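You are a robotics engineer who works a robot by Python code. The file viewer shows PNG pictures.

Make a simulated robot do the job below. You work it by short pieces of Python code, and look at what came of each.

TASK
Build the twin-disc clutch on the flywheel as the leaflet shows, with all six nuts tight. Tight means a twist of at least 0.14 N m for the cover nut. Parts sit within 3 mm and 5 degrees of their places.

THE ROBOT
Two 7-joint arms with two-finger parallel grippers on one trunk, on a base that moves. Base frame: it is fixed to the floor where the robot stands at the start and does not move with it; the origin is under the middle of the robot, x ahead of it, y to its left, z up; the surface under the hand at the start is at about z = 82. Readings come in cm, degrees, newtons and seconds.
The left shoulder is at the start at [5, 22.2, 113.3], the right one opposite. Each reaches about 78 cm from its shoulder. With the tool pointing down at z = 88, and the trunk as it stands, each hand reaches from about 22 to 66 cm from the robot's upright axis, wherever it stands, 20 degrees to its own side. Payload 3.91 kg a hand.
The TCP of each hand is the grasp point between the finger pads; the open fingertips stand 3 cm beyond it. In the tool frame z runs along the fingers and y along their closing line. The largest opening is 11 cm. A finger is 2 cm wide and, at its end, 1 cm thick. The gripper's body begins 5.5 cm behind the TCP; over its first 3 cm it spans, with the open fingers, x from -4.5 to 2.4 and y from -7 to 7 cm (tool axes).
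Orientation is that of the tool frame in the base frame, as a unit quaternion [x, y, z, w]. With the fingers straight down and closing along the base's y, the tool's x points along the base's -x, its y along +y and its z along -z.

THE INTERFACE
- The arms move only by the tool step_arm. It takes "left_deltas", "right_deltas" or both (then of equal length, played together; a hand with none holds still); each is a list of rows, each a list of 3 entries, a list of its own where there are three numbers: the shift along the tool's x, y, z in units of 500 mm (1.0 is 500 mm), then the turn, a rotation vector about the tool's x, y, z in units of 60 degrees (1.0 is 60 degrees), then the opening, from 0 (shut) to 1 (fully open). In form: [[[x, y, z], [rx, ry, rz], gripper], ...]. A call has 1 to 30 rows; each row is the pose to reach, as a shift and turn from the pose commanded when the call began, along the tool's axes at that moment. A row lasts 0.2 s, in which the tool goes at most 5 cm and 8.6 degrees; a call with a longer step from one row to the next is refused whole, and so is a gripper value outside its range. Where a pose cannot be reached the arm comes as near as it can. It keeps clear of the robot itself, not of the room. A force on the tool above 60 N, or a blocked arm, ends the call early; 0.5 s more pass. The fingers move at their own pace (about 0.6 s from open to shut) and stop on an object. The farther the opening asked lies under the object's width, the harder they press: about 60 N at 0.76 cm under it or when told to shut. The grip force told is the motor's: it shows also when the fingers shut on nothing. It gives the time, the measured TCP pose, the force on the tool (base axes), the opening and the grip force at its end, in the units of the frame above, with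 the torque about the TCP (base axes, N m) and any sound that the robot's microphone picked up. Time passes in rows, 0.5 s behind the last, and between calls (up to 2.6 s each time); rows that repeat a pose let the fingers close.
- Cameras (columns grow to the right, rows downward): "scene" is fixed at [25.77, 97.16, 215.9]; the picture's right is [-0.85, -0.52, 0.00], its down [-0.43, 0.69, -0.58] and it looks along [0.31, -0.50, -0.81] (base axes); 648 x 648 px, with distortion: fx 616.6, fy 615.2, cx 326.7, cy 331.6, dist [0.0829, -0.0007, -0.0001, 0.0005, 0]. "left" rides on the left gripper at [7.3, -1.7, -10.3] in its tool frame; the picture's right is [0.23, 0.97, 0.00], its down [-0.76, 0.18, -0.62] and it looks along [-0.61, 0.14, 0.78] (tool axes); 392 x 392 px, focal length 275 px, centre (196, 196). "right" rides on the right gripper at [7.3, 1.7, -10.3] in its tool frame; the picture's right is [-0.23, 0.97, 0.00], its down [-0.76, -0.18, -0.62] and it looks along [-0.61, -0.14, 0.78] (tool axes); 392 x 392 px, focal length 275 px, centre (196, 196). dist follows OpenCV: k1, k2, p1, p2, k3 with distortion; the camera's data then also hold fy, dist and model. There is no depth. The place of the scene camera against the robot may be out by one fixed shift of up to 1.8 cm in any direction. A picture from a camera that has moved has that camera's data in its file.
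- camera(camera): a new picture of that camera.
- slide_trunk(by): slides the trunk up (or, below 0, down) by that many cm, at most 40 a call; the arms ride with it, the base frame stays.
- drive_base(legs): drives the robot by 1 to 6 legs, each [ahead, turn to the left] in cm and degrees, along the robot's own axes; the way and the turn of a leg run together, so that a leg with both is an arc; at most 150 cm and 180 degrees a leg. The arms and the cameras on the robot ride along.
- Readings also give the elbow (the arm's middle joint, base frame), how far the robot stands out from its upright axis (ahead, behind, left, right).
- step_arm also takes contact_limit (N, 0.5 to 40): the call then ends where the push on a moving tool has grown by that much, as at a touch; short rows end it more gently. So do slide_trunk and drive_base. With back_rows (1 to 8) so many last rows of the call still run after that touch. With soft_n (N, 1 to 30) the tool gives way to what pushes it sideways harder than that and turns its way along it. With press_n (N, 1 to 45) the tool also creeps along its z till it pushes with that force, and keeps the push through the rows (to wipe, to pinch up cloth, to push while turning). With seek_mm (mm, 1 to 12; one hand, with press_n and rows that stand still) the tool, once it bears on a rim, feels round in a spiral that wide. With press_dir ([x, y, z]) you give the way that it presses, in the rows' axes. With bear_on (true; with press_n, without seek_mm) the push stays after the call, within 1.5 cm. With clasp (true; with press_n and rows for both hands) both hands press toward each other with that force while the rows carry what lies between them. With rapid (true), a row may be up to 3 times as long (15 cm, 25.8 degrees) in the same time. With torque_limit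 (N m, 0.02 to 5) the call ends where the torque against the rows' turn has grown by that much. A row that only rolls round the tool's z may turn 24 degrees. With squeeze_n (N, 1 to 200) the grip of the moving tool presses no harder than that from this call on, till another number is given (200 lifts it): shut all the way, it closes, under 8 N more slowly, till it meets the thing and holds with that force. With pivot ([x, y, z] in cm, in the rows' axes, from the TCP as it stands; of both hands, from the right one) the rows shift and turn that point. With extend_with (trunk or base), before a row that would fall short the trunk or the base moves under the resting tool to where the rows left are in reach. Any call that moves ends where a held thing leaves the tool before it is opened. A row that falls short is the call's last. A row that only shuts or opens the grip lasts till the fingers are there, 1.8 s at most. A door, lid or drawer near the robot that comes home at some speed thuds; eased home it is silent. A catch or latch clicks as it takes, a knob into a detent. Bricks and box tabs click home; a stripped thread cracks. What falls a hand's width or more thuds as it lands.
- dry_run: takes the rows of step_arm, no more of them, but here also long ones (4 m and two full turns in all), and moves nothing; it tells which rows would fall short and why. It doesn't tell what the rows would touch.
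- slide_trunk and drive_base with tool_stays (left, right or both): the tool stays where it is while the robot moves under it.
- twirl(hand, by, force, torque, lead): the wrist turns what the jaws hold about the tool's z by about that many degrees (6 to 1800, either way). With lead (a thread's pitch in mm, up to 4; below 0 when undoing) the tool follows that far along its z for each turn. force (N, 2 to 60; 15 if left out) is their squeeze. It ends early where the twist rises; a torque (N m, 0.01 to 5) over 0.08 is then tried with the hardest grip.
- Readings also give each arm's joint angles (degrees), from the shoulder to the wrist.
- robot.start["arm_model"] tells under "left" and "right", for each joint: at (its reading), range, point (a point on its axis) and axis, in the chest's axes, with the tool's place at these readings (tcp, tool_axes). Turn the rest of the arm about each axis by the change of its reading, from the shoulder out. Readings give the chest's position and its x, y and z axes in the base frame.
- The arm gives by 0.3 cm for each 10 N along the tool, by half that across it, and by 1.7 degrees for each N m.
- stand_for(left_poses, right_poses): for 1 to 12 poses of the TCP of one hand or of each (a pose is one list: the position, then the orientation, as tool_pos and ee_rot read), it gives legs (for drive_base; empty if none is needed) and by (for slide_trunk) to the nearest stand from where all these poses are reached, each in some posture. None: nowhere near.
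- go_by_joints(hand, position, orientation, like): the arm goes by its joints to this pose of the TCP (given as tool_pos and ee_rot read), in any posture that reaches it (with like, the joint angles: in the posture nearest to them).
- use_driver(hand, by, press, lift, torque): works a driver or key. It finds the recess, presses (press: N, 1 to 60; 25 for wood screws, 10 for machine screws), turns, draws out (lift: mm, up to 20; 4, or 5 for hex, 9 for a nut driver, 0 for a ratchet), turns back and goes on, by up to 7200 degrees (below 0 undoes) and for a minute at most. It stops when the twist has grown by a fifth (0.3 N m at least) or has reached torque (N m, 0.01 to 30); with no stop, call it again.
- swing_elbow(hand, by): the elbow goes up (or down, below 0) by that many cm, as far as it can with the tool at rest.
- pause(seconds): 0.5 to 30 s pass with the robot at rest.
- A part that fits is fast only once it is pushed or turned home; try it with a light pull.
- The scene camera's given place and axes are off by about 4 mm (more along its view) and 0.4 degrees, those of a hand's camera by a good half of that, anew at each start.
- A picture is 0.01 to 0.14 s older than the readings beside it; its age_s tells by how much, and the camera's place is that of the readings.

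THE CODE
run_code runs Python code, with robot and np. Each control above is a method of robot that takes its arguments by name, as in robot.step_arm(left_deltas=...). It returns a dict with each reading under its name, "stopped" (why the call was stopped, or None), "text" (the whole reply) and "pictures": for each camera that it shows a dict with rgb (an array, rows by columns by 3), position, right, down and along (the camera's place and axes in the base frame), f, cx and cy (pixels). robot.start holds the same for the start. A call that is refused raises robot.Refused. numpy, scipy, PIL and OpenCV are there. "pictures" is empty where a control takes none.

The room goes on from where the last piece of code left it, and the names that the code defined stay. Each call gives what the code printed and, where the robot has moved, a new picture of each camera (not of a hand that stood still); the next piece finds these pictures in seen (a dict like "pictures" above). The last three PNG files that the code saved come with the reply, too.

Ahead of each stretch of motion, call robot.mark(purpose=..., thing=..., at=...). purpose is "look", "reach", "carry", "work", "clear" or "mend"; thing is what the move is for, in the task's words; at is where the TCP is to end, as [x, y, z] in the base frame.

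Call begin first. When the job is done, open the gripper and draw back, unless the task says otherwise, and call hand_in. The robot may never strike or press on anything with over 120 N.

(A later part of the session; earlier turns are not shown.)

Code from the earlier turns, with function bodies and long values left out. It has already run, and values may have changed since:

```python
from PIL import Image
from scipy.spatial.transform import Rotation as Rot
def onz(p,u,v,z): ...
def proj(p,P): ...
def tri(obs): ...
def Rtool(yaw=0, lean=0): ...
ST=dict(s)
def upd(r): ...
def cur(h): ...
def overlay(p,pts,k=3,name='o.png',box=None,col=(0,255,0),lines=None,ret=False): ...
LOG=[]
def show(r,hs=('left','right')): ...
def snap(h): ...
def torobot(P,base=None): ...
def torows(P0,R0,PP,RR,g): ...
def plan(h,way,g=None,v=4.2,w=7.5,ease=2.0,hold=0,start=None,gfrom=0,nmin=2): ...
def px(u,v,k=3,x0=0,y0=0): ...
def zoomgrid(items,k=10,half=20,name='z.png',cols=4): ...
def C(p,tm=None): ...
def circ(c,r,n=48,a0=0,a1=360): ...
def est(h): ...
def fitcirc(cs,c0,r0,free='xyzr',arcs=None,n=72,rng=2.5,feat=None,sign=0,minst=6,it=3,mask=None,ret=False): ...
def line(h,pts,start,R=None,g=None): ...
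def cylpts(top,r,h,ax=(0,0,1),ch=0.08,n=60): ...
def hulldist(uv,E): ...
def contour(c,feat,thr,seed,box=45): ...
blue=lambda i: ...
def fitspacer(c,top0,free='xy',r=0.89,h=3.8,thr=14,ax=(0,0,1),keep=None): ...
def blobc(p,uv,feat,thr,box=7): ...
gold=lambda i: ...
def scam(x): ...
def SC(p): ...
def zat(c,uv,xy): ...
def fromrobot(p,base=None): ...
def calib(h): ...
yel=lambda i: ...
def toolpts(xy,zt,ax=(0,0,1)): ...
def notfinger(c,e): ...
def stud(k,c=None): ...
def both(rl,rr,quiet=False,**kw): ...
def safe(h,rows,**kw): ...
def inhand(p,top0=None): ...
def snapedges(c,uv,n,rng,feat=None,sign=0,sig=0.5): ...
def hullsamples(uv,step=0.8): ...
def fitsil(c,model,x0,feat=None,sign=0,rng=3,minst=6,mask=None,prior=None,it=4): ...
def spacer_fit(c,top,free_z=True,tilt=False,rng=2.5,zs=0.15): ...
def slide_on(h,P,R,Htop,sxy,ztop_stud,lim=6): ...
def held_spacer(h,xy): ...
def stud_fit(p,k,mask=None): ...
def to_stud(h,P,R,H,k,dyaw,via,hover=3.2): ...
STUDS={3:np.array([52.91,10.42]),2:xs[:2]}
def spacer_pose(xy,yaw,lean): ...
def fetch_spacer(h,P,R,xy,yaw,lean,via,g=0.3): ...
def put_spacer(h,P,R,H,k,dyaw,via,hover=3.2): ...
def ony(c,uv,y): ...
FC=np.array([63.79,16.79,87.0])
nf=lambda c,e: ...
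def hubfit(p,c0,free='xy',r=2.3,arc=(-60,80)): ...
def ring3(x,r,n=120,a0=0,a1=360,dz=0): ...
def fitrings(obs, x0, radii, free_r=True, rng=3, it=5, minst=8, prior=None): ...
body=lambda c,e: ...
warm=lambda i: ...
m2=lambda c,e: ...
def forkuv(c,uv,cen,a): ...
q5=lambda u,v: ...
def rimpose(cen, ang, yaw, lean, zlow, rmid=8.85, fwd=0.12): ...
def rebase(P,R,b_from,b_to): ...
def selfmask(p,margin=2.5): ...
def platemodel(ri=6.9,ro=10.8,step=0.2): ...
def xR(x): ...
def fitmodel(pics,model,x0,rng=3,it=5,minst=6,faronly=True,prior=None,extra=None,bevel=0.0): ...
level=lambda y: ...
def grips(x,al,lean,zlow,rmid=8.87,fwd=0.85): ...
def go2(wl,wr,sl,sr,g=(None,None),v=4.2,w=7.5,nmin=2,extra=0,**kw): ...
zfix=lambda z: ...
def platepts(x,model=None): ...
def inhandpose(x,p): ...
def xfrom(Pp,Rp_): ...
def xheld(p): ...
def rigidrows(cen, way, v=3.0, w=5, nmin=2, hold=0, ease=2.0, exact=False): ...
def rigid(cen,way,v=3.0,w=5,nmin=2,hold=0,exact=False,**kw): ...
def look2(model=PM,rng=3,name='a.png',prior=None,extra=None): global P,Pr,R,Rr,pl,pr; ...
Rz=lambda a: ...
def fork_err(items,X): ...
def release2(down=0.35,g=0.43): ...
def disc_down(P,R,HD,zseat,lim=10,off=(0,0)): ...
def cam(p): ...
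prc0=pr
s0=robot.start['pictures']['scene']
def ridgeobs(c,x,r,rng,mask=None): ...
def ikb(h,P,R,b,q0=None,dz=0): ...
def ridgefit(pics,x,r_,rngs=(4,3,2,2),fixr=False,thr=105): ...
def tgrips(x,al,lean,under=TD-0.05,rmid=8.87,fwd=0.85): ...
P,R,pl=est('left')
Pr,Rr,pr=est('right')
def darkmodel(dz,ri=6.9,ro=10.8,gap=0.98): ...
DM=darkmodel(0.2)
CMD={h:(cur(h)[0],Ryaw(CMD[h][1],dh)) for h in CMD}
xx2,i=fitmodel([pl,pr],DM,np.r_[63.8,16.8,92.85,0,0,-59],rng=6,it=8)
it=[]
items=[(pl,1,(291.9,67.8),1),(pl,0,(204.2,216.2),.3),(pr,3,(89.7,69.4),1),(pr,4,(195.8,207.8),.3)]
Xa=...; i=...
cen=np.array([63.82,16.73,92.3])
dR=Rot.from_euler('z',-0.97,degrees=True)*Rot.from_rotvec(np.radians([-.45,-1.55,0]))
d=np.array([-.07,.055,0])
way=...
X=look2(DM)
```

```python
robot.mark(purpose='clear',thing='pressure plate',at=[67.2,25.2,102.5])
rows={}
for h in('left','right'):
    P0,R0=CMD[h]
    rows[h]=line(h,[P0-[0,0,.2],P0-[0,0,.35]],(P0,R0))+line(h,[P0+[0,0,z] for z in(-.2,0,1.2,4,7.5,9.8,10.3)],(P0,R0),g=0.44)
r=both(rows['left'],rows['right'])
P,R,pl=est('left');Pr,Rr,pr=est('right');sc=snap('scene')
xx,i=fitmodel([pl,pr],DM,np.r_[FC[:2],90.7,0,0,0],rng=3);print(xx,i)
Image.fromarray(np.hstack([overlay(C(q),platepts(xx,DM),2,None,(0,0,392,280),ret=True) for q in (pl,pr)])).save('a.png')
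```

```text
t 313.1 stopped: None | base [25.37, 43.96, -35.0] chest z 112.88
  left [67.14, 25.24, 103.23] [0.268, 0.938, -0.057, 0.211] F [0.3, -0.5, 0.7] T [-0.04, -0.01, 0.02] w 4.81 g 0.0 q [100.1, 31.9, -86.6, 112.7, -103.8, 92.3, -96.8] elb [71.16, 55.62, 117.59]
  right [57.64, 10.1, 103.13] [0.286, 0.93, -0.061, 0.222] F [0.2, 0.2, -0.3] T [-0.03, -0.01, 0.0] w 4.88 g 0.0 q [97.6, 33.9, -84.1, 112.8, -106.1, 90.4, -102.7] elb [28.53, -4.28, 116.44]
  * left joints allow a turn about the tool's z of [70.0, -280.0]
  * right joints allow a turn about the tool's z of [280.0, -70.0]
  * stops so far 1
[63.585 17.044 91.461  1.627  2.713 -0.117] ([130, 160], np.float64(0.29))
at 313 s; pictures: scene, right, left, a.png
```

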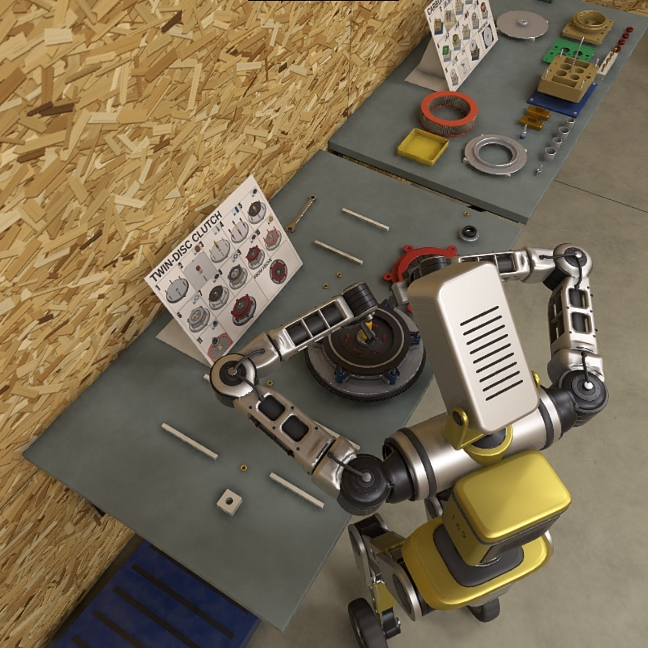

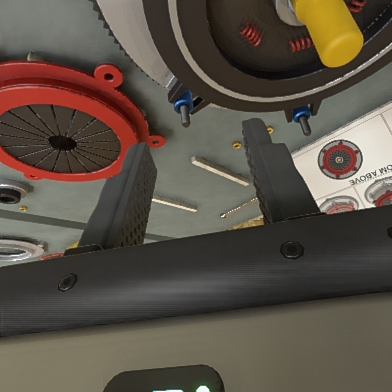

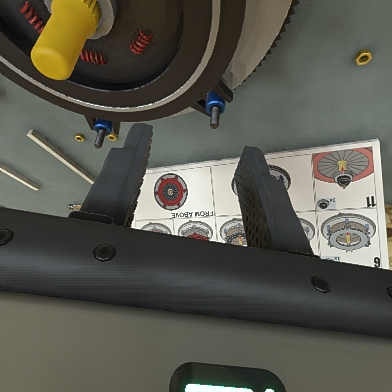

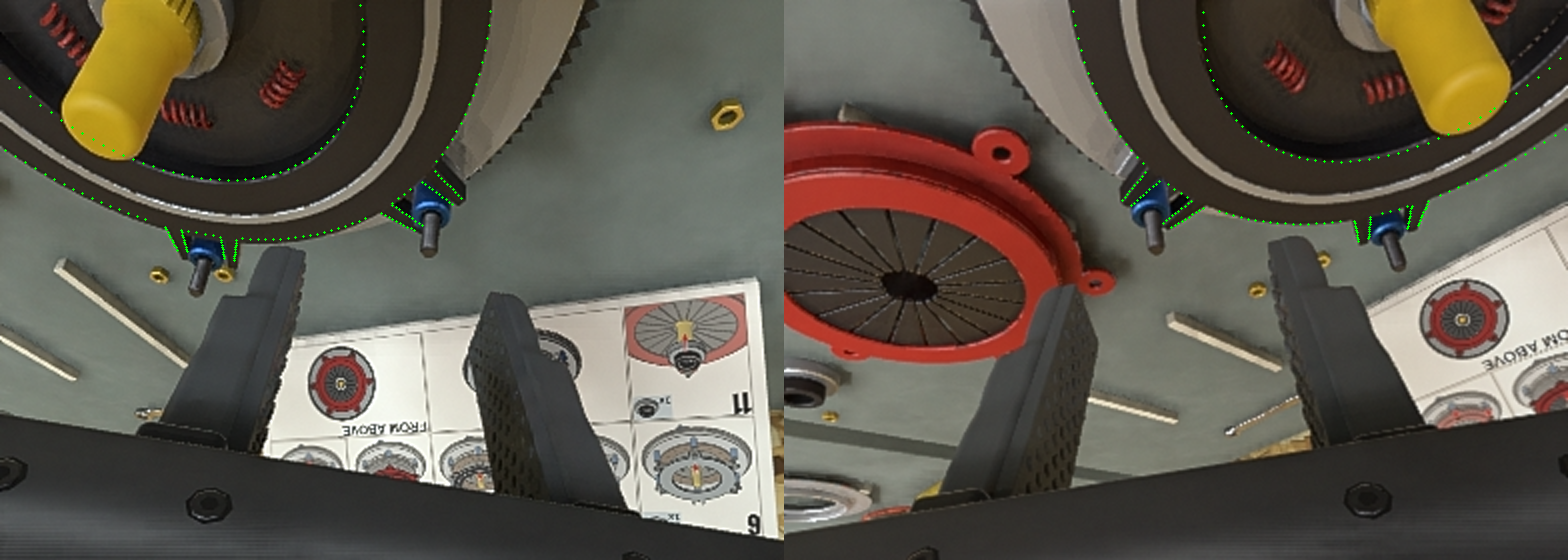

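```python
x0=np.r_[FC[:2],90.7,0,0,0]
xx,i=fitmodel([pl,pr],DM,x0,rng=2,prior=zfix(90.7));print('level',xx,i)
xx3,i=fitmodel([pl,pr,SC(sc)],DM,x0,rng=1.5);print('3 cams',xx3,i)
a=np.hstack([overlay(C(q),platepts(xx,DM),2,None,(0,0,392,200),ret=True) for q in (pl,pr)]);Image.fromarray(a).save('a.png')
Image.fromarray(np.hstack([overlay(SC(sc),p_,6,None,(300,285,435,410),ret=True) for p_ in (None,platepts(xx,DM))])).save('b.png')
```

```text
level [6.3621e+01 1.6820e+01 9.0761e+01 9.0000e-03 0.0000e+00 8.0200e-01] ([61, 182], np.float64(0.07))
3 cams [63.763 16.886 90.886  0.473  0.762  0.118] ([89, 161, 329], np.float64(0.27))
at 313 s; pictures: a.png, b.png
```

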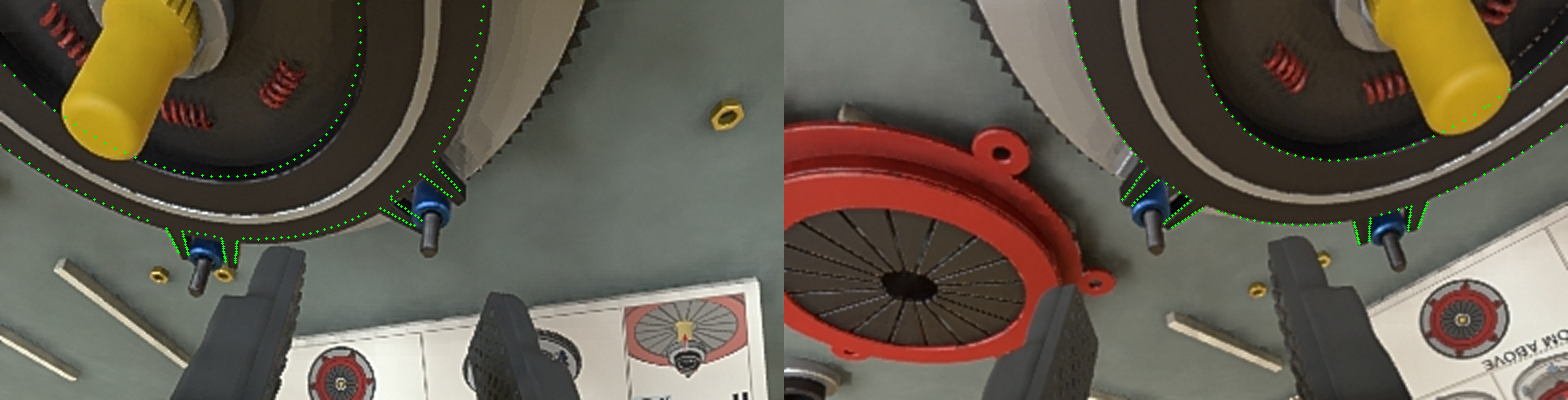

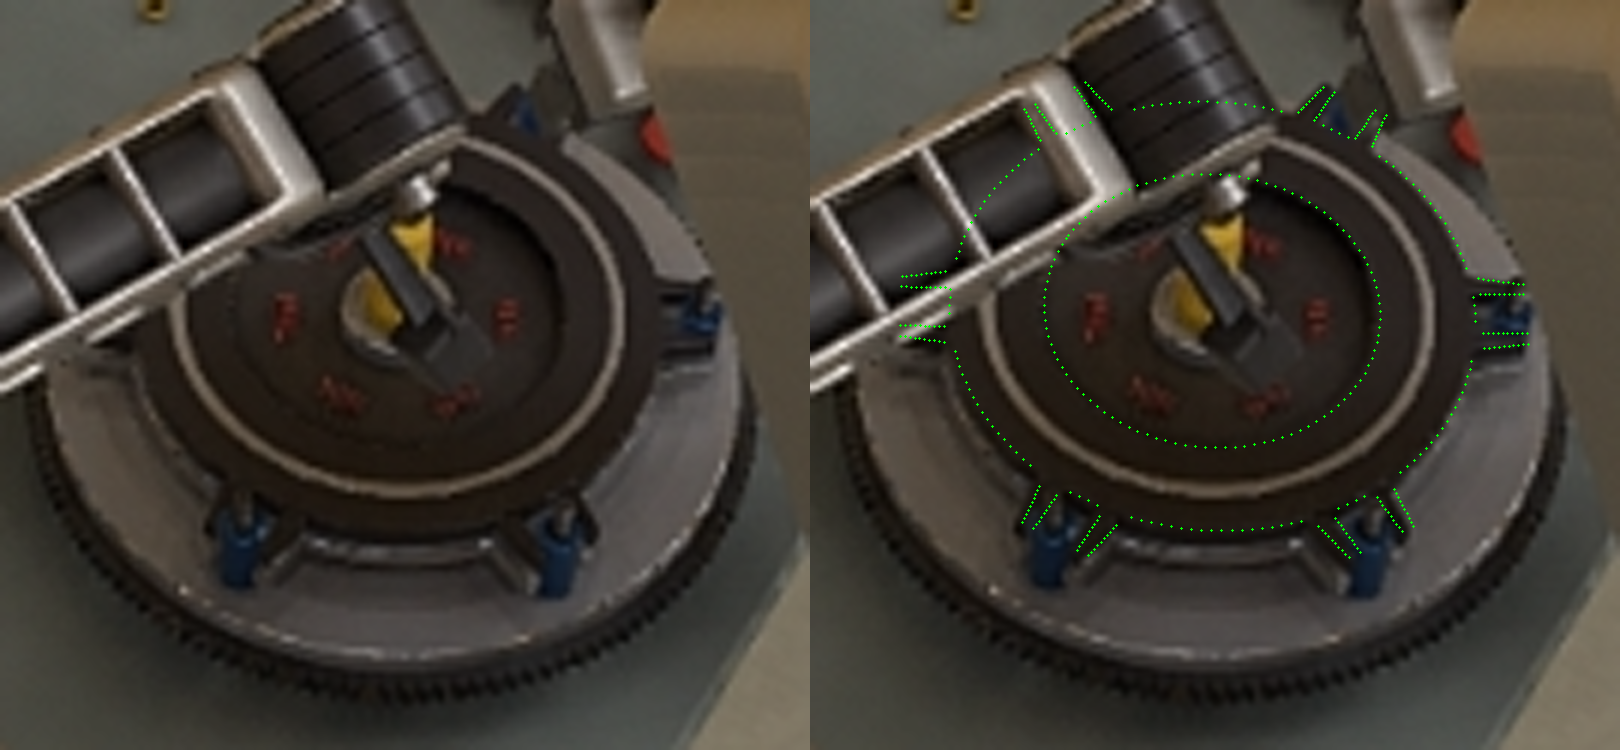

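```python
cc=np.array([60,-15,84.5]);L=[]
for p in LOG:
    c=C(p);uv=proj(c,[cc])[0];d=(cc-c['position'])@c['along']
    if d>0 and -80<uv[0]<470 and -120<uv[1]<230: L.append(p['id']);print(p['id'],p['h'],uv.round(),d.round(1),np.round(c['position']),end=' | ')
rr=[p for p in LOG if p['h']=='right']
Image.fromarray(np.vstack([overlay(rr[-1],None,7,None,(0,40,200,195),ret=True)[:, :1400],overlay(rr[-2],None,7,None,(0,125,200,250),ret=True)[:, :1400]])).save('a.png')
overlay(s0,None,9,'b.png',(375,230,500,335))
```

```text
23 left [-65. 225.] 50.1 [ 53.  44. 120.] | 27 left [-16. 207.] 35.7 [ 58.  21. 111.] | 30 left [-30. 219.] 33.8 [ 58.  21. 109.] | 32 right [257. 153.] 48.1 [ 32.   9. 119.] | 33 right [ 88. 200.] 39.3 [ 45.  17. 108.] | 35 right [ 81. 230.] 36.3 [ 45.  17. 103.] | 50 left [-39.   5.] 21.7 [ 53.   8. 106.] | 65 right [14. 79.] 24.9 [ 54.   2. 110.] | 67 right [ 139. -108.] 19.4 [ 66. -14. 113.] | 70 right [ 139. -107.] 19.5 [ 66. -14. 113.] | 118 right [ 55. 145.] 36.1 [ 51.  17. 109.] | 120 right [ 58. 196.] 33.4 [ 51.  17. 101.] | 122 right [ 57. 211.] 32.7 [50. 17. 99.] | 124 right [ 63. 142.] 37.2 [ 50.  17. 109.] |
at 313 s; pictures: a.png, b.png
```

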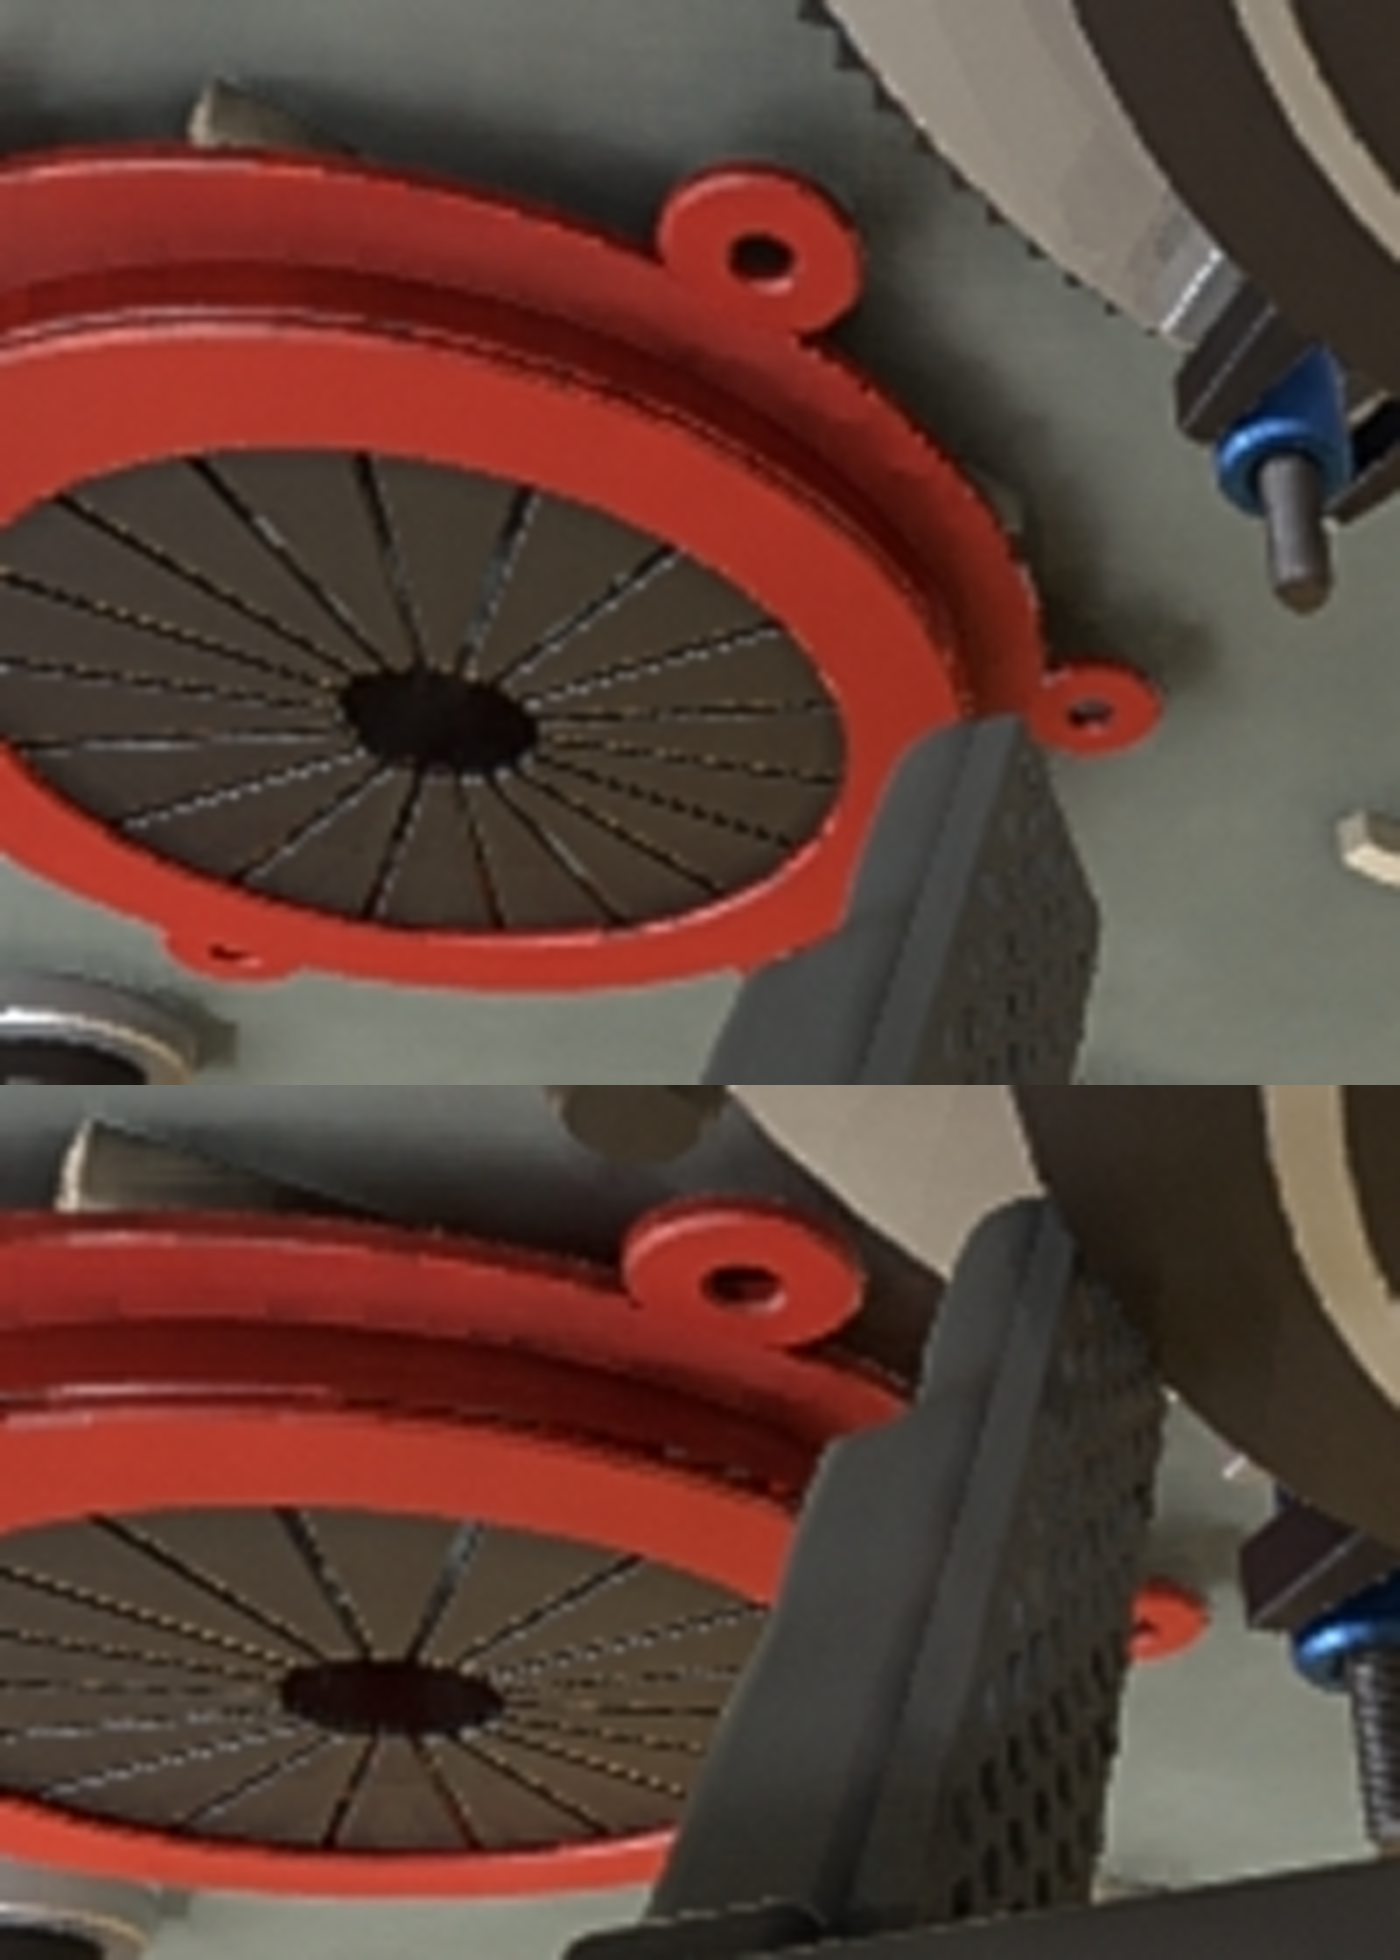

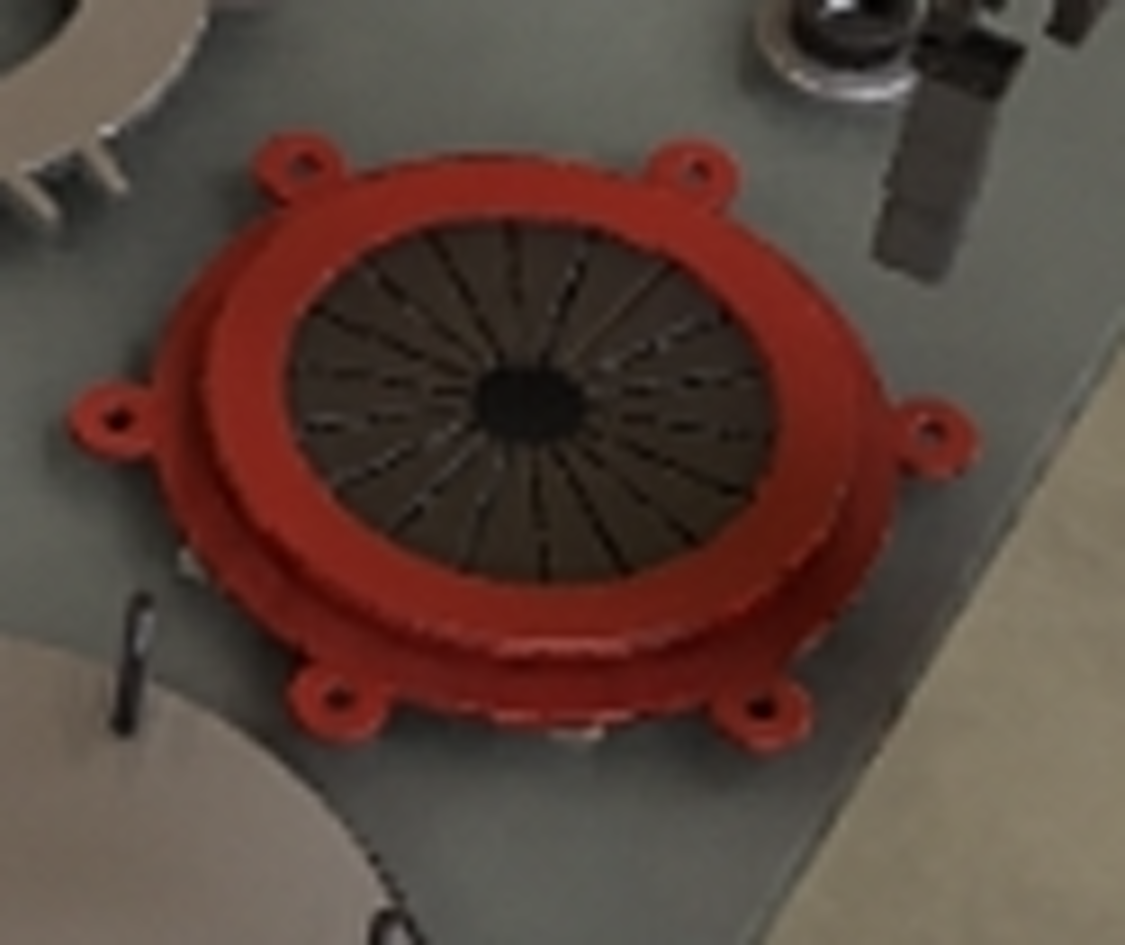

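```python
q124=LOG[124];q122=LOG[122]
E={}
E[90]=tri([(C(q124),*px(762,258,7,0,40)),(C(q122),*px(742,1285-1085,7,0,125)),(SC(s0),*px(338,697,9,375,230))])
E[30]=tri([(C(q124),*px(1090,712,7,0,40)),(SC(s0),*px(120,418,9,375,230)),(C(prc0),*px(330,102,2))])
E[330]=tri([(SC(s0),*px(302,163,9,375,230)),(C(prc0),*px(27,70,2))])
for k in E: print(k,E[k][0].round(2),E[k][1])
for k,uv in ((150,(763,707)),(210,(932,430)),(270,(697,170)),(330,(302,163)),(30,(120,418)),(90,(338,697))): print(k,onz(SC(s0),*px(*uv,9,375,230),83.6).round(2))
Image.fromarray(np.vstack([np.hstack([overlay(LOG[i],None,2,None,(0,0,392,280),ret=True) for i in row]) for row in((32,33),(65,67))])).save('a.png')
```

```text
90 [59.91 -2.61 83.49] [np.float64(0.06), np.float64(0.03), np.float64(0.06)]
30 [70.69 -8.66 83.71] [np.float64(0.08), np.float64(0.05), np.float64(0.09)]
330 [ 70.72 -21.11  83.89] [np.float64(0.04), np.float64(0.04)]
150 [49.   -8.83 83.6 ]
210 [ 49.11 -21.51  83.6 ]
270 [ 59.93 -27.73  83.6 ]
330 [ 70.86 -21.4   83.6 ]
30 [70.72 -8.81 83.6 ]
90 [59.95 -2.53 83.6 ]
at 313 s; pictures: a.png
```

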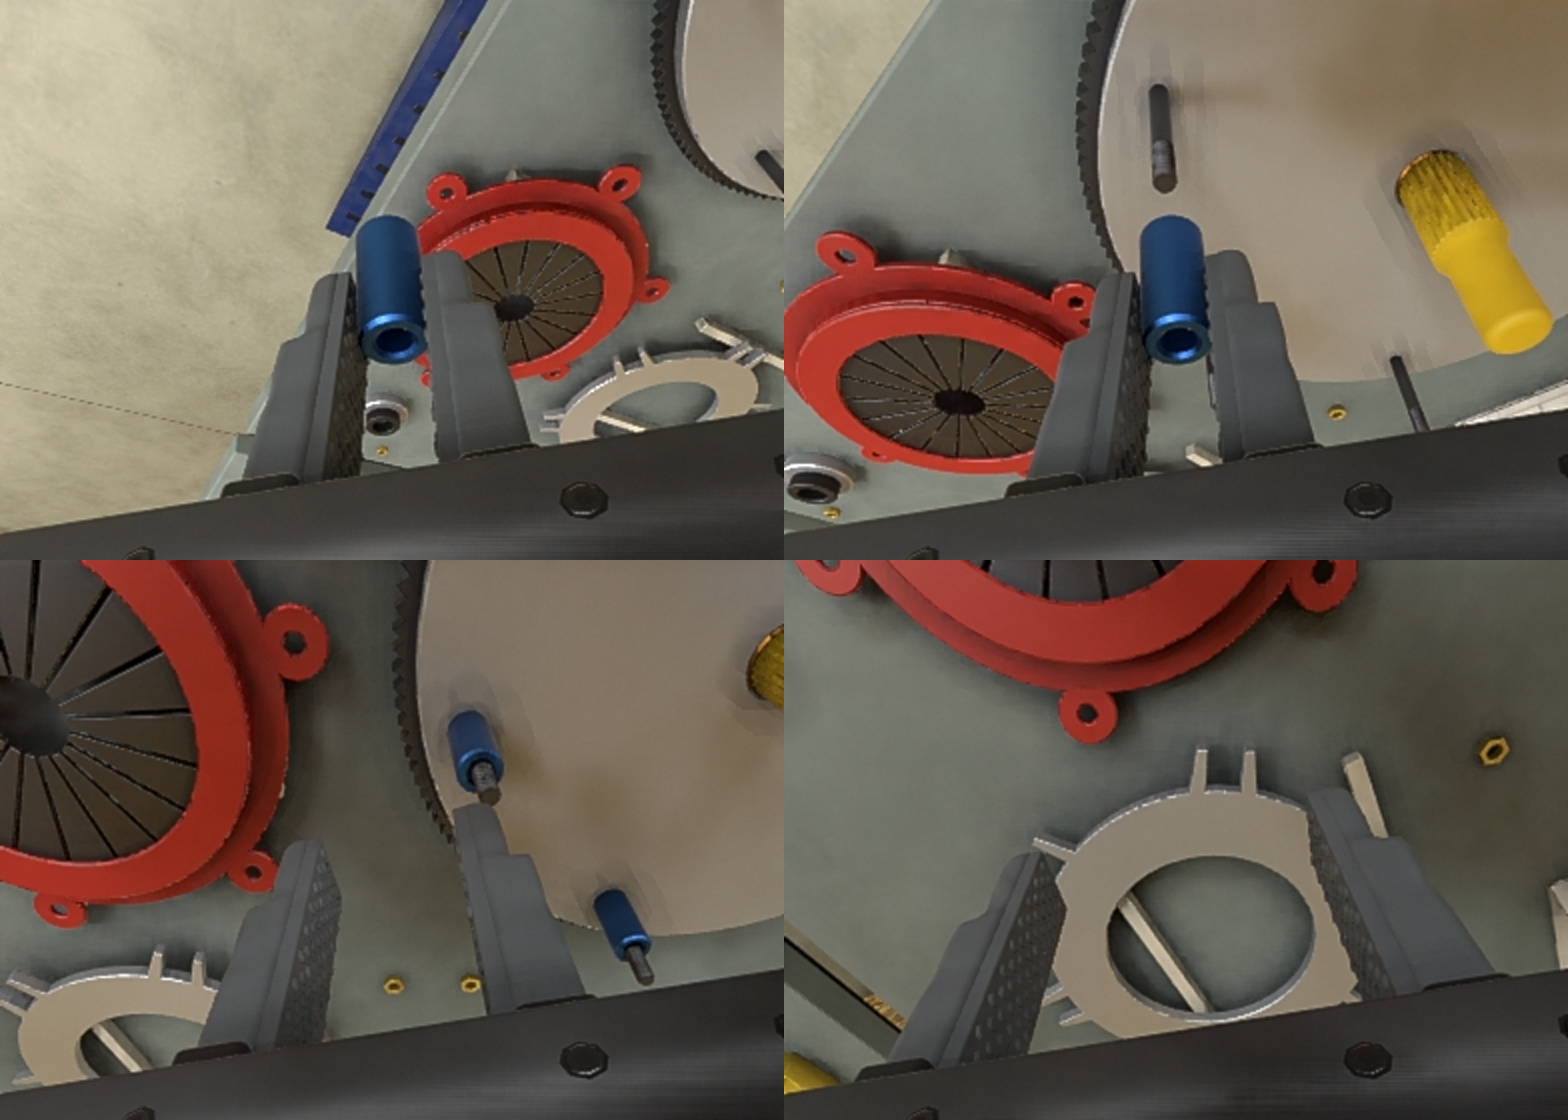

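```python
red=lambda im:im[...,0]-(im[...,1]+im[...,2])/2
CC=np.array([59.93,-15.13,83.55])
def ear(k,c=None,yaw=0): c=CC if c is None else c;a=np.radians(30+60*k+yaw);return np.array(c[:3])+[12.5*np.cos(a),12.5*np.sin(a),0]
def farmask(cen,sg,outer_of=None):
    def m(c,e):
        Q=np.array([onz(c,u,v,cen[2]) for u,v in e]);n=(Q-cen)[:,:2];n/=np.linalg.norm(n,axis=1,keepdims=True);V=Q-c['position'];V/=np.linalg.norm(V,axis=1,keepdims=True)
        ok=sg*(V[:,:2]*n).sum(1)>-0.05
        if outer_of is not None: ok&=np.linalg.norm((Q-outer_of)[:,:2],axis=1)>11.7
        return ok
    return m
for q,k in((LOG[65],1),(LOG[67],5),(LOG[124],1),(prc0,0)):
    c=C(q);e0=ear(k)
    xo,i=fitcirc([c],e0,1.4,free='xyr',rng=4,mask=farmask(e0,1,CC),it=4)
    xh,i2=fitcirc([c],xo[:3],.46,free='xyr',rng=2,it=4,feat=lambda im:im[...,0])
    print(q['id'],k,'ear',xo,i,'hole',xh,i2)
cs=[C(LOG[i]) for i in (65,67,124,122,33)]
for nm,z,r0 in(('ring in',85.2,7.55),('ring out',85.2,10),('flange',83.55,11.4),('hole',84.8,1.75)):
    xo,i=fitcirc(cs,[CC[0],CC[1],z],r0,rng=4,n=120,it=4);print(nm,xo,i)
```

```text
65 1 ear [59.835 -2.528 83.55   1.445] (24, 0.17) hole [59.759 -2.491 83.55   0.477] (72, 0.2)
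67 5 ear [ 70.847 -21.414  83.55    1.46 ] (44, 0.21) hole [ 70.821 -21.436  83.55    0.478] (72, 0.17)
124 1 ear [59.832 -2.555 83.55   1.474] (19, 0.18) hole [59.809 -2.52  83.55   0.447] (72, 0.17)
103 0 ear [70.818 -8.669 83.55   1.471] (42, 0.12) hole [70.802 -8.651 83.55   0.466] (71, 0.07)
ring in [ 59.925 -15.231  84.918   7.562] (308, 0.31)
ring out [ 59.949 -15.097  84.986   9.953] (289, 0.31)
flange [ 59.964 -15.135  83.531  11.568] (185, 0.28)
hole [ 59.879 -14.928  84.776   1.713] (419, 0.3)
at 313 s; pictures: none, as the robot has not moved
```

```python
def earpose(x,ang,out=0.35,below=0.8,lean=0):
    a=np.radians(ang);R_=Rtool(ang+180,lean);tip=np.array(x[:3])+[(12.5+out)*np.cos(a),(12.5+out)*np.sin(a),-below]
    return tip-R_.apply([0,0,3]),R_
def ikm(h,P_,R_,b,dz=0):
    best=None
    for j7 in(-120,0,120):
        q0=np.array([90,25,-88,95,-100,95,j7]);q,e,el=ikb(h,P_,R_,b,q0,dz)
        if best is None or e<best[1]-.02: best=(q,e,el)
    return best
for bp,hp,bq,hq in(((25.3,18),-45,(25.3,18),-3),((25.3,18),-52,(25.3,18),-10),((22,18),-45,(22,18),0)):
    print(bp,hp,bq,hq)
    for nm,c_,al,b in(('pick',CC,90,(*bp,hp)),('lift',CC+[0,0,15],90,(*bp,hp)),('above',np.r_[FC[:2],98.5],150,(*bq,hq)),('place',np.r_[FC[:2],91.35],150,(*bq,hq))):
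        for h,a in(('left',al),('right',al+180)):
            P_,R_=earpose(c_,a);q,e,el=ikm(h,P_,R_,b);print('  ',nm,h,torobot(P_,b).round(1),q,e,el[2])
```

```text
(25.3, 18) -45 (25.3, 18) -3
   pick left [38.8 10.1 85.8] [  79.8   35.   -93.9  110.1 -101.2   83.8 -148.9] 0.0 108.2
   pick right [57.  -8.  85.8] [  78.4    9.4  -83.7   50.7 -101.6   86.1   85.9] 0.0 107.1
   lift left [ 38.8  10.1 100.8] [  92.2   34.5  -79.2  110.8  -84.   100.6 -148. ] 0.0 114.2
   lift right [ 57.   -8.  100.8] [ 93.6   9.7 -81.1  51.6 -93.2  99.6  86.8] 0.0 115.0
   above left [ 27.1   6.6 100.7] [  95.1   29.3  -78.8  131.3  -77.6   97.2 -103.7] 0.0 115.6
   above right [ 50.   -5.  100.7] [ 93.3  15.8 -81.8  75.5 -89.2  99.6  87. ] 0.0 114.8
   place left [27.1  6.6 93.5] [  85.8   29.9  -87.   133.2  -92.    93.2 -103.8] 0.0 111.0
   place right [50.  -5.  93.5] [ 84.7  16.4 -82.6  77.2 -96.2  94.6  87.1] 0.0 110.5
(25.3, 18) -52 (25.3, 18) -10
   pick left [37.3 14.8 85.8] [  79.6   44.7  -94.3  116.7 -101.9   83.  -144.9] 0.0 108.7
   pick right [57.6 -1.  85.8] [  79.8   -6.2  -85.    32.  -100.5   84.6   76.3] 0.0 107.8
   lift left [ 37.3  14.8 100.8] [  92.4   44.4  -78.9  117.4  -82.5  100.5 -144.1] 0.0 114.2
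   lift right [ 57.6  -1.  100.8] [ 94.8  -5.7 -81.3  33.5 -94.2  98.5  77.2] 0.0 115.6
   above left [ 26.    9.9 100.7] [ 96.1  36.8 -78.7 136.8 -75.7  96.6 -98.6] 0.0 115.9
   above right [ 50.2   1.1 100.7] [ 93.4   4.5 -81.3  65.3 -90.7  99.6  81. ] 0.0 114.9
   place left [26.   9.9 93.6] [ 85.9  37.4 -87.  138.8 -91.8  92.8 -98.6] 0.0 111.2
   place right [50.2  1.1 93.6] [ 85.2   5.2 -82.9  67.1 -97.   94.3  81.3] 0.0 110.6
(22, 18) -45 (22, 18) 0
   pick left [41.2 12.5 85.8] [  80.    37.6  -93.3  106.3 -100.3   83.3 -155.4] 0.0 108.5
   pick right [59.3 -5.7 85.8] [  80.    -1.8  -84.6   31.  -100.    84.4   77.7] 0.0 107.9
   lift left [ 41.2  12.5 100.8] [  92.1   37.2  -79.5  106.9  -84.9  100.8 -154.6] 0.0 114.2
   lift right [ 59.3  -5.7 100.8] [ 94.7  -1.2 -81.5  32.5 -94.6  98.5  78.7] 0.0 115.6
   above left [ 30.7   5.2 100.7] [  93.8   26.8  -79.2  123.   -80.3   98.6 -112.7] 0.0 115.1
   above right [ 52.9  -7.6 100.7] [ 93.1  16.2 -81.4  68.4 -90.7  99.9  82.3] 0.0 114.8
   place left [30.7  5.2 93.6] [  85.8   27.6  -86.7  124.7  -92.3   93.2 -113. ] 0.0 111.0
   place right [52.9 -7.6 93.6] [ 85.2  17.  -82.5  70.1 -96.4  94.1  82.5] 0.0 110.7
at 313 s; pictures: none, as the robot has not moved
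```

```python
def unwrap(rows):
    prev=np.zeros(3);out=[]
    for s_,rv,g in rows:
        rv=np.array(rv,float);n=np.linalg.norm(rv)
        if n>1e-6: rv=min((rv*(1+6*k/n) for k in(-1,0,1)),key=lambda a:np.linalg.norm(a-prev))
        prev=rv;out.append([s_,rv.round(5).tolist(),g])
    return out
bc=ST['robot x, y, heading']
def eq(P_,R_,b): return rebase(P_,R_,b,bc)
bp=(25.3,17.5,-45);bq=(25.3,17.5,-2)
rows={}
for h,a in(('left',0),('right',180)):
    P0,R0=cur(h);W=[]
    if h=='right': W+=[(fromrobot([50,-9,102]),Rtool(bc[2]-75,10)),(fromrobot([53,-9,100]),Rtool(bc[2]-150,0))]
    else: W+=[(fromrobot([43,10,102]),Rtool(bc[2]-15,10)),(fromrobot([41,10,100]),Rtool(bc[2]-30,0))]
    W+=[eq(*earpose(CC,90+a),bp),eq(*earpose(CC+[0,0,15],90+a),bp),eq(*earpose(np.r_[FC[:2],98.5],150+a),bq),eq(*earpose(np.r_[FC[:2],91.35],150+a),bq)]
    rows[h]=unwrap(torows(P0,R0,np.array([w[0] for w in W]),Rot.concatenate([w[1] for w in W]),0.4))
print(robot.dry_run(left_deltas=rows['left'],right_deltas=rows['right'])['text'])
```

```text
every row is in reach
at 313 s; pictures: scene
```

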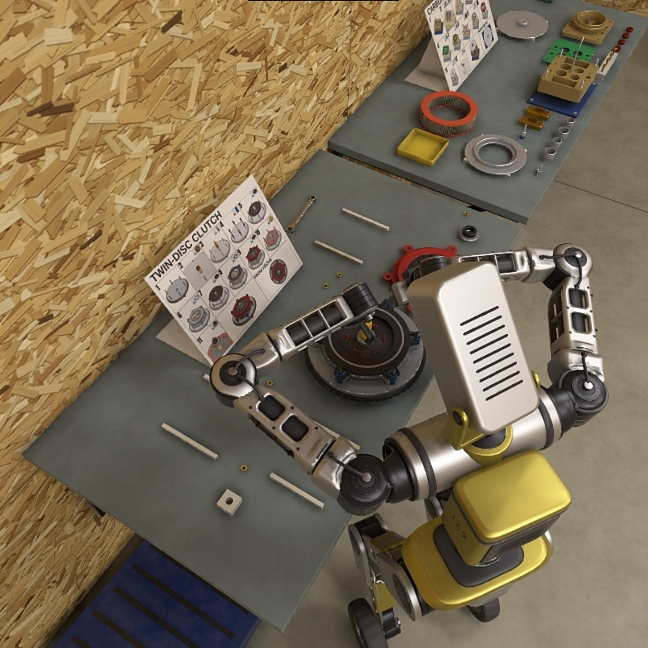

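```python
robot.mark(purpose='reach',thing='cover',at=[59.9,-2.3,85.8])
b0=ST['robot x, y, heading'];hd=b0[2];tx,ty,th=25.0,17.5,-45
a=np.degrees(np.arctan2(ty-b0[1],tx-b0[0]));d=np.hypot(ty-b0[1],tx-b0[0])
legs=[[0,round(float(a-hd),1)],[round(float(d),1),0],[0,round(float(th-a),1)]];print(legs)
r=upd(robot.drive_base(legs=legs));show(r)
```

```text
[[0, -55.8], [26.5, 0], [0, 45.8]]
t 319.7 stopped: None | base [25.38, 17.13, -43.9] chest z 112.9
  left [64.0, -7.7, 103.16] [0.338, 0.915, -0.074, 0.206] F [-0.4, 0.3, 0.6] T [0.0, -0.05, 0.01] w 4.81 g 0.1 q [100.0, 32.0, -86.6, 112.8, -104.0, 92.1, -96.9] elb [72.74, 22.13, 117.75]
  right [52.35, -21.27, 103.24] [0.355, 0.906, -0.076, 0.217] F [0.4, -1.3, -0.1] T [0.03, 0.02, -0.04] w 4.88 g 0.0 q [97.5, 33.9, -84.1, 112.7, -106.1, 90.4, -102.7] elb [21.59, -30.62, 116.62]
  * stops so far 1
at 320 s; pictures: scene, right, left
```

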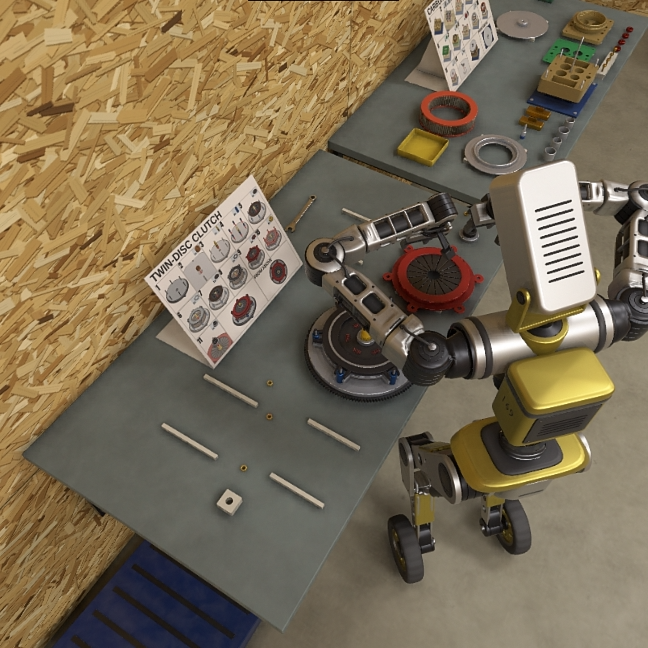

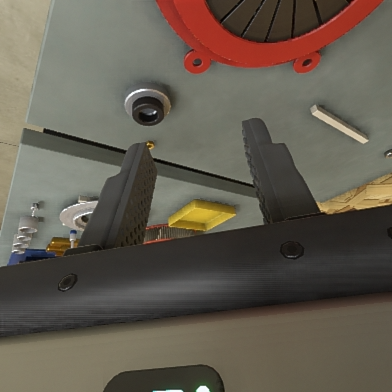

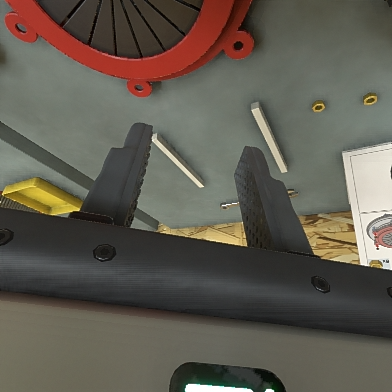

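```python
P,R,pl=est('left');Pr,Rr,pr=est('right');pbear=pr;pnuts=pl
gl=earpose(CC,90);gr=earpose(CC,270);up=np.array([0,0,3.6])
wl=[(np.array([61.5,-4,97]),Rtool(-65,8)),(gl[0]+up,gl[1])]
wr=[(np.array([55,-24.5,101]),Rtool(-115,8)),(np.array([58,-27,97]),Rtool(-190,0)),(gr[0]+up+[0,0,2],Rtool(-255,0)),(gr[0]+up,gr[1])]
b=plan('right',wr,0.38,4.2,8.4,ease=1.0,start=(Pr,Rr));n=len(b);print(n)
a=plan('left',wl,0.38,4.2,7.5,start=(P,R),nmin=n)
r=both(unwrap(a),unwrap(b))
```

```text
29
t 326.0 stopped: None | base [25.38, 17.13, -43.8] chest z 112.9
  left [60.0, -2.08, 89.29] [0.707, 0.707, -0.001, 0.002] F [0.6, 0.5, -0.5] T [0.0, 0.0, 0.01] w 4.2 g 0.0 q [85.1, 35.2, -93.4, 112.8, -96.2, 85.6, -148.6] elb [73.44, 23.45, 110.5]
  right [60.08, -27.99, 89.32] [0.707, -0.707, 0.001, 0.0] F [0.5, -0.4, 0.3] T [-0.01, -0.02, -0.01] w 4.2 g 0.0 q [83.6, 13.5, -87.4, 57.6, -95.9, 87.6, 90.4] elb [31.22, -26.11, 109.66]
  * left joints allow a turn about the tool's z of [20.0, -320.0]
  * right joints allow a turn about the tool's z of [80.0, -260.0]
  * stops so far 1
at 326 s; pictures: scene, right, left
```

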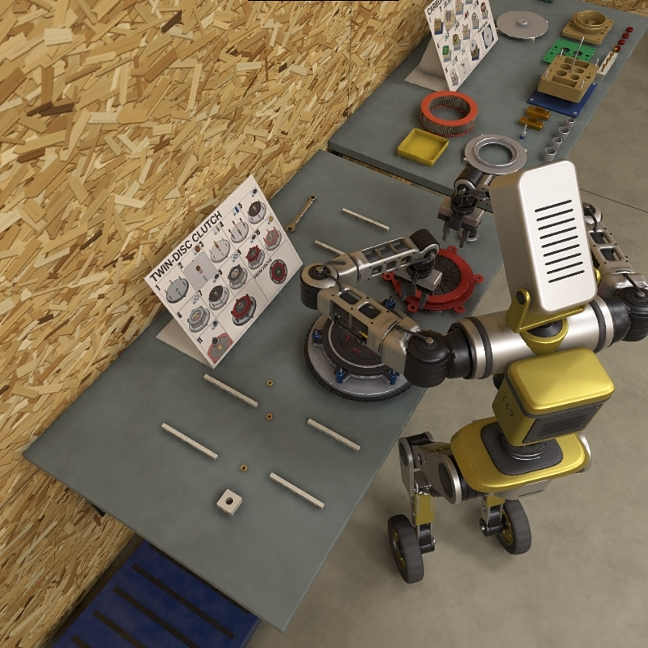

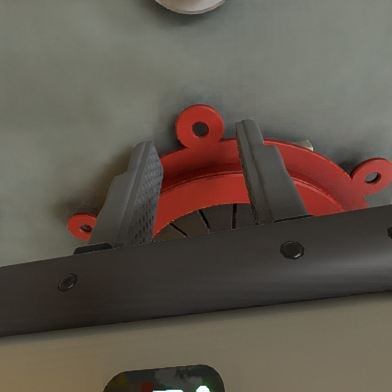

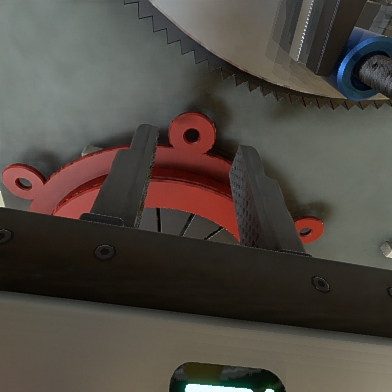

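```python
def covermodel(re=1.46,rh=0.47,t=0.4,rf=11.55,rings=True):
    M=[];N=[]
    def add(P_,N_,bottom=True):
        M.append(P_);N.append(N_)
        if bottom: M.append(P_-[0,0,t]);N.append(-N_)
    for k in range(6):
        e=ear(k,[0,0,0]);U=circ([0,0,0],1,60);Q=e+re*U;ok=np.hypot(Q[:,0],Q[:,1])>rf+.3;add(Q[ok],U[ok])
        U=circ([0,0,0],1,24);add(e+rh*U,-U,bottom=False)
        U=circ([0,0,0],1,16,30+60*k+9,30+60*k+52);add(rf*U,U)
    return np.concatenate(M),np.concatenate(N)
P,R,pl=est('left');Pr,Rr,pr=est('right');hl,hr=pl,pr
def nohide(q,x):
    # leave out what the raised ring hides: keep the half that faces this camera
    def f(j,c,W,uv):
        d=(c['position']-x[:3])[:2];d/=np.linalg.norm(d);return (W-x[:3])[:,:2]@d>3
    return f
xc0=np.r_[CC,0,0,0]
for t in(.3,.4,.5):
  for q in(pl,pr):
    xx,i=fitmodel([q],covermodel(t=t),xc0,rng=5,it=7,extra=nohide(q,xc0));print(t,q['h'],xx.round(2),i,ear(1 if q is pl else 4,xx,xx[5]).round(2))
    if t==.4: X[q['h']]=xx
CM=covermodel()
Image.fromarray(np.vstack([overlay(C(q),X[q['h']][:3]+xR(X[q['h']]).apply(CM[0]),4,None,(0,90,392,260),ret=True) for q in (pl,pr)])).save('a.png')
zoomgrid([(pl,192,133),(pr,200,128)],k=12,half=32,name='b.png')
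```

```text
0.3 left [ 59.74 -15.25  83.85  -2.09  -0.52  -0.14] ([110], np.float64(0.32)) [59.77 -2.75 83.85]
0.3 right [ 5.991e+01 -1.516e+01  8.356e+01  5.700e-01  4.000e-02  1.600e-01] ([116], np.float64(0.17)) [ 59.95 -27.66  83.56]
0.4 left [ 5.975e+01 -1.524e+01  8.373e+01 -4.800e-01 -6.400e-01  2.000e-02] ([104], np.float64(0.25)) [59.75 -2.74 83.73]
0.4 right [ 5.991e+01 -1.513e+01  8.353e+01  1.400e-01  5.000e-02  1.600e-01] ([110], np.float64(0.31)) [ 59.95 -27.63  83.53]
0.5 left [ 59.84 -15.18  83.46   1.88  -0.38   0.5 ] ([102], np.float64(0.28)) [59.73 -2.68 83.46]
0.5 right [ 59.88 -15.08  83.59   0.69  -0.19   0.3 ] ([87], np.float64(0.2)) [ 59.95 -27.58  83.59]
at 326 s; pictures: a.png, b.png
```

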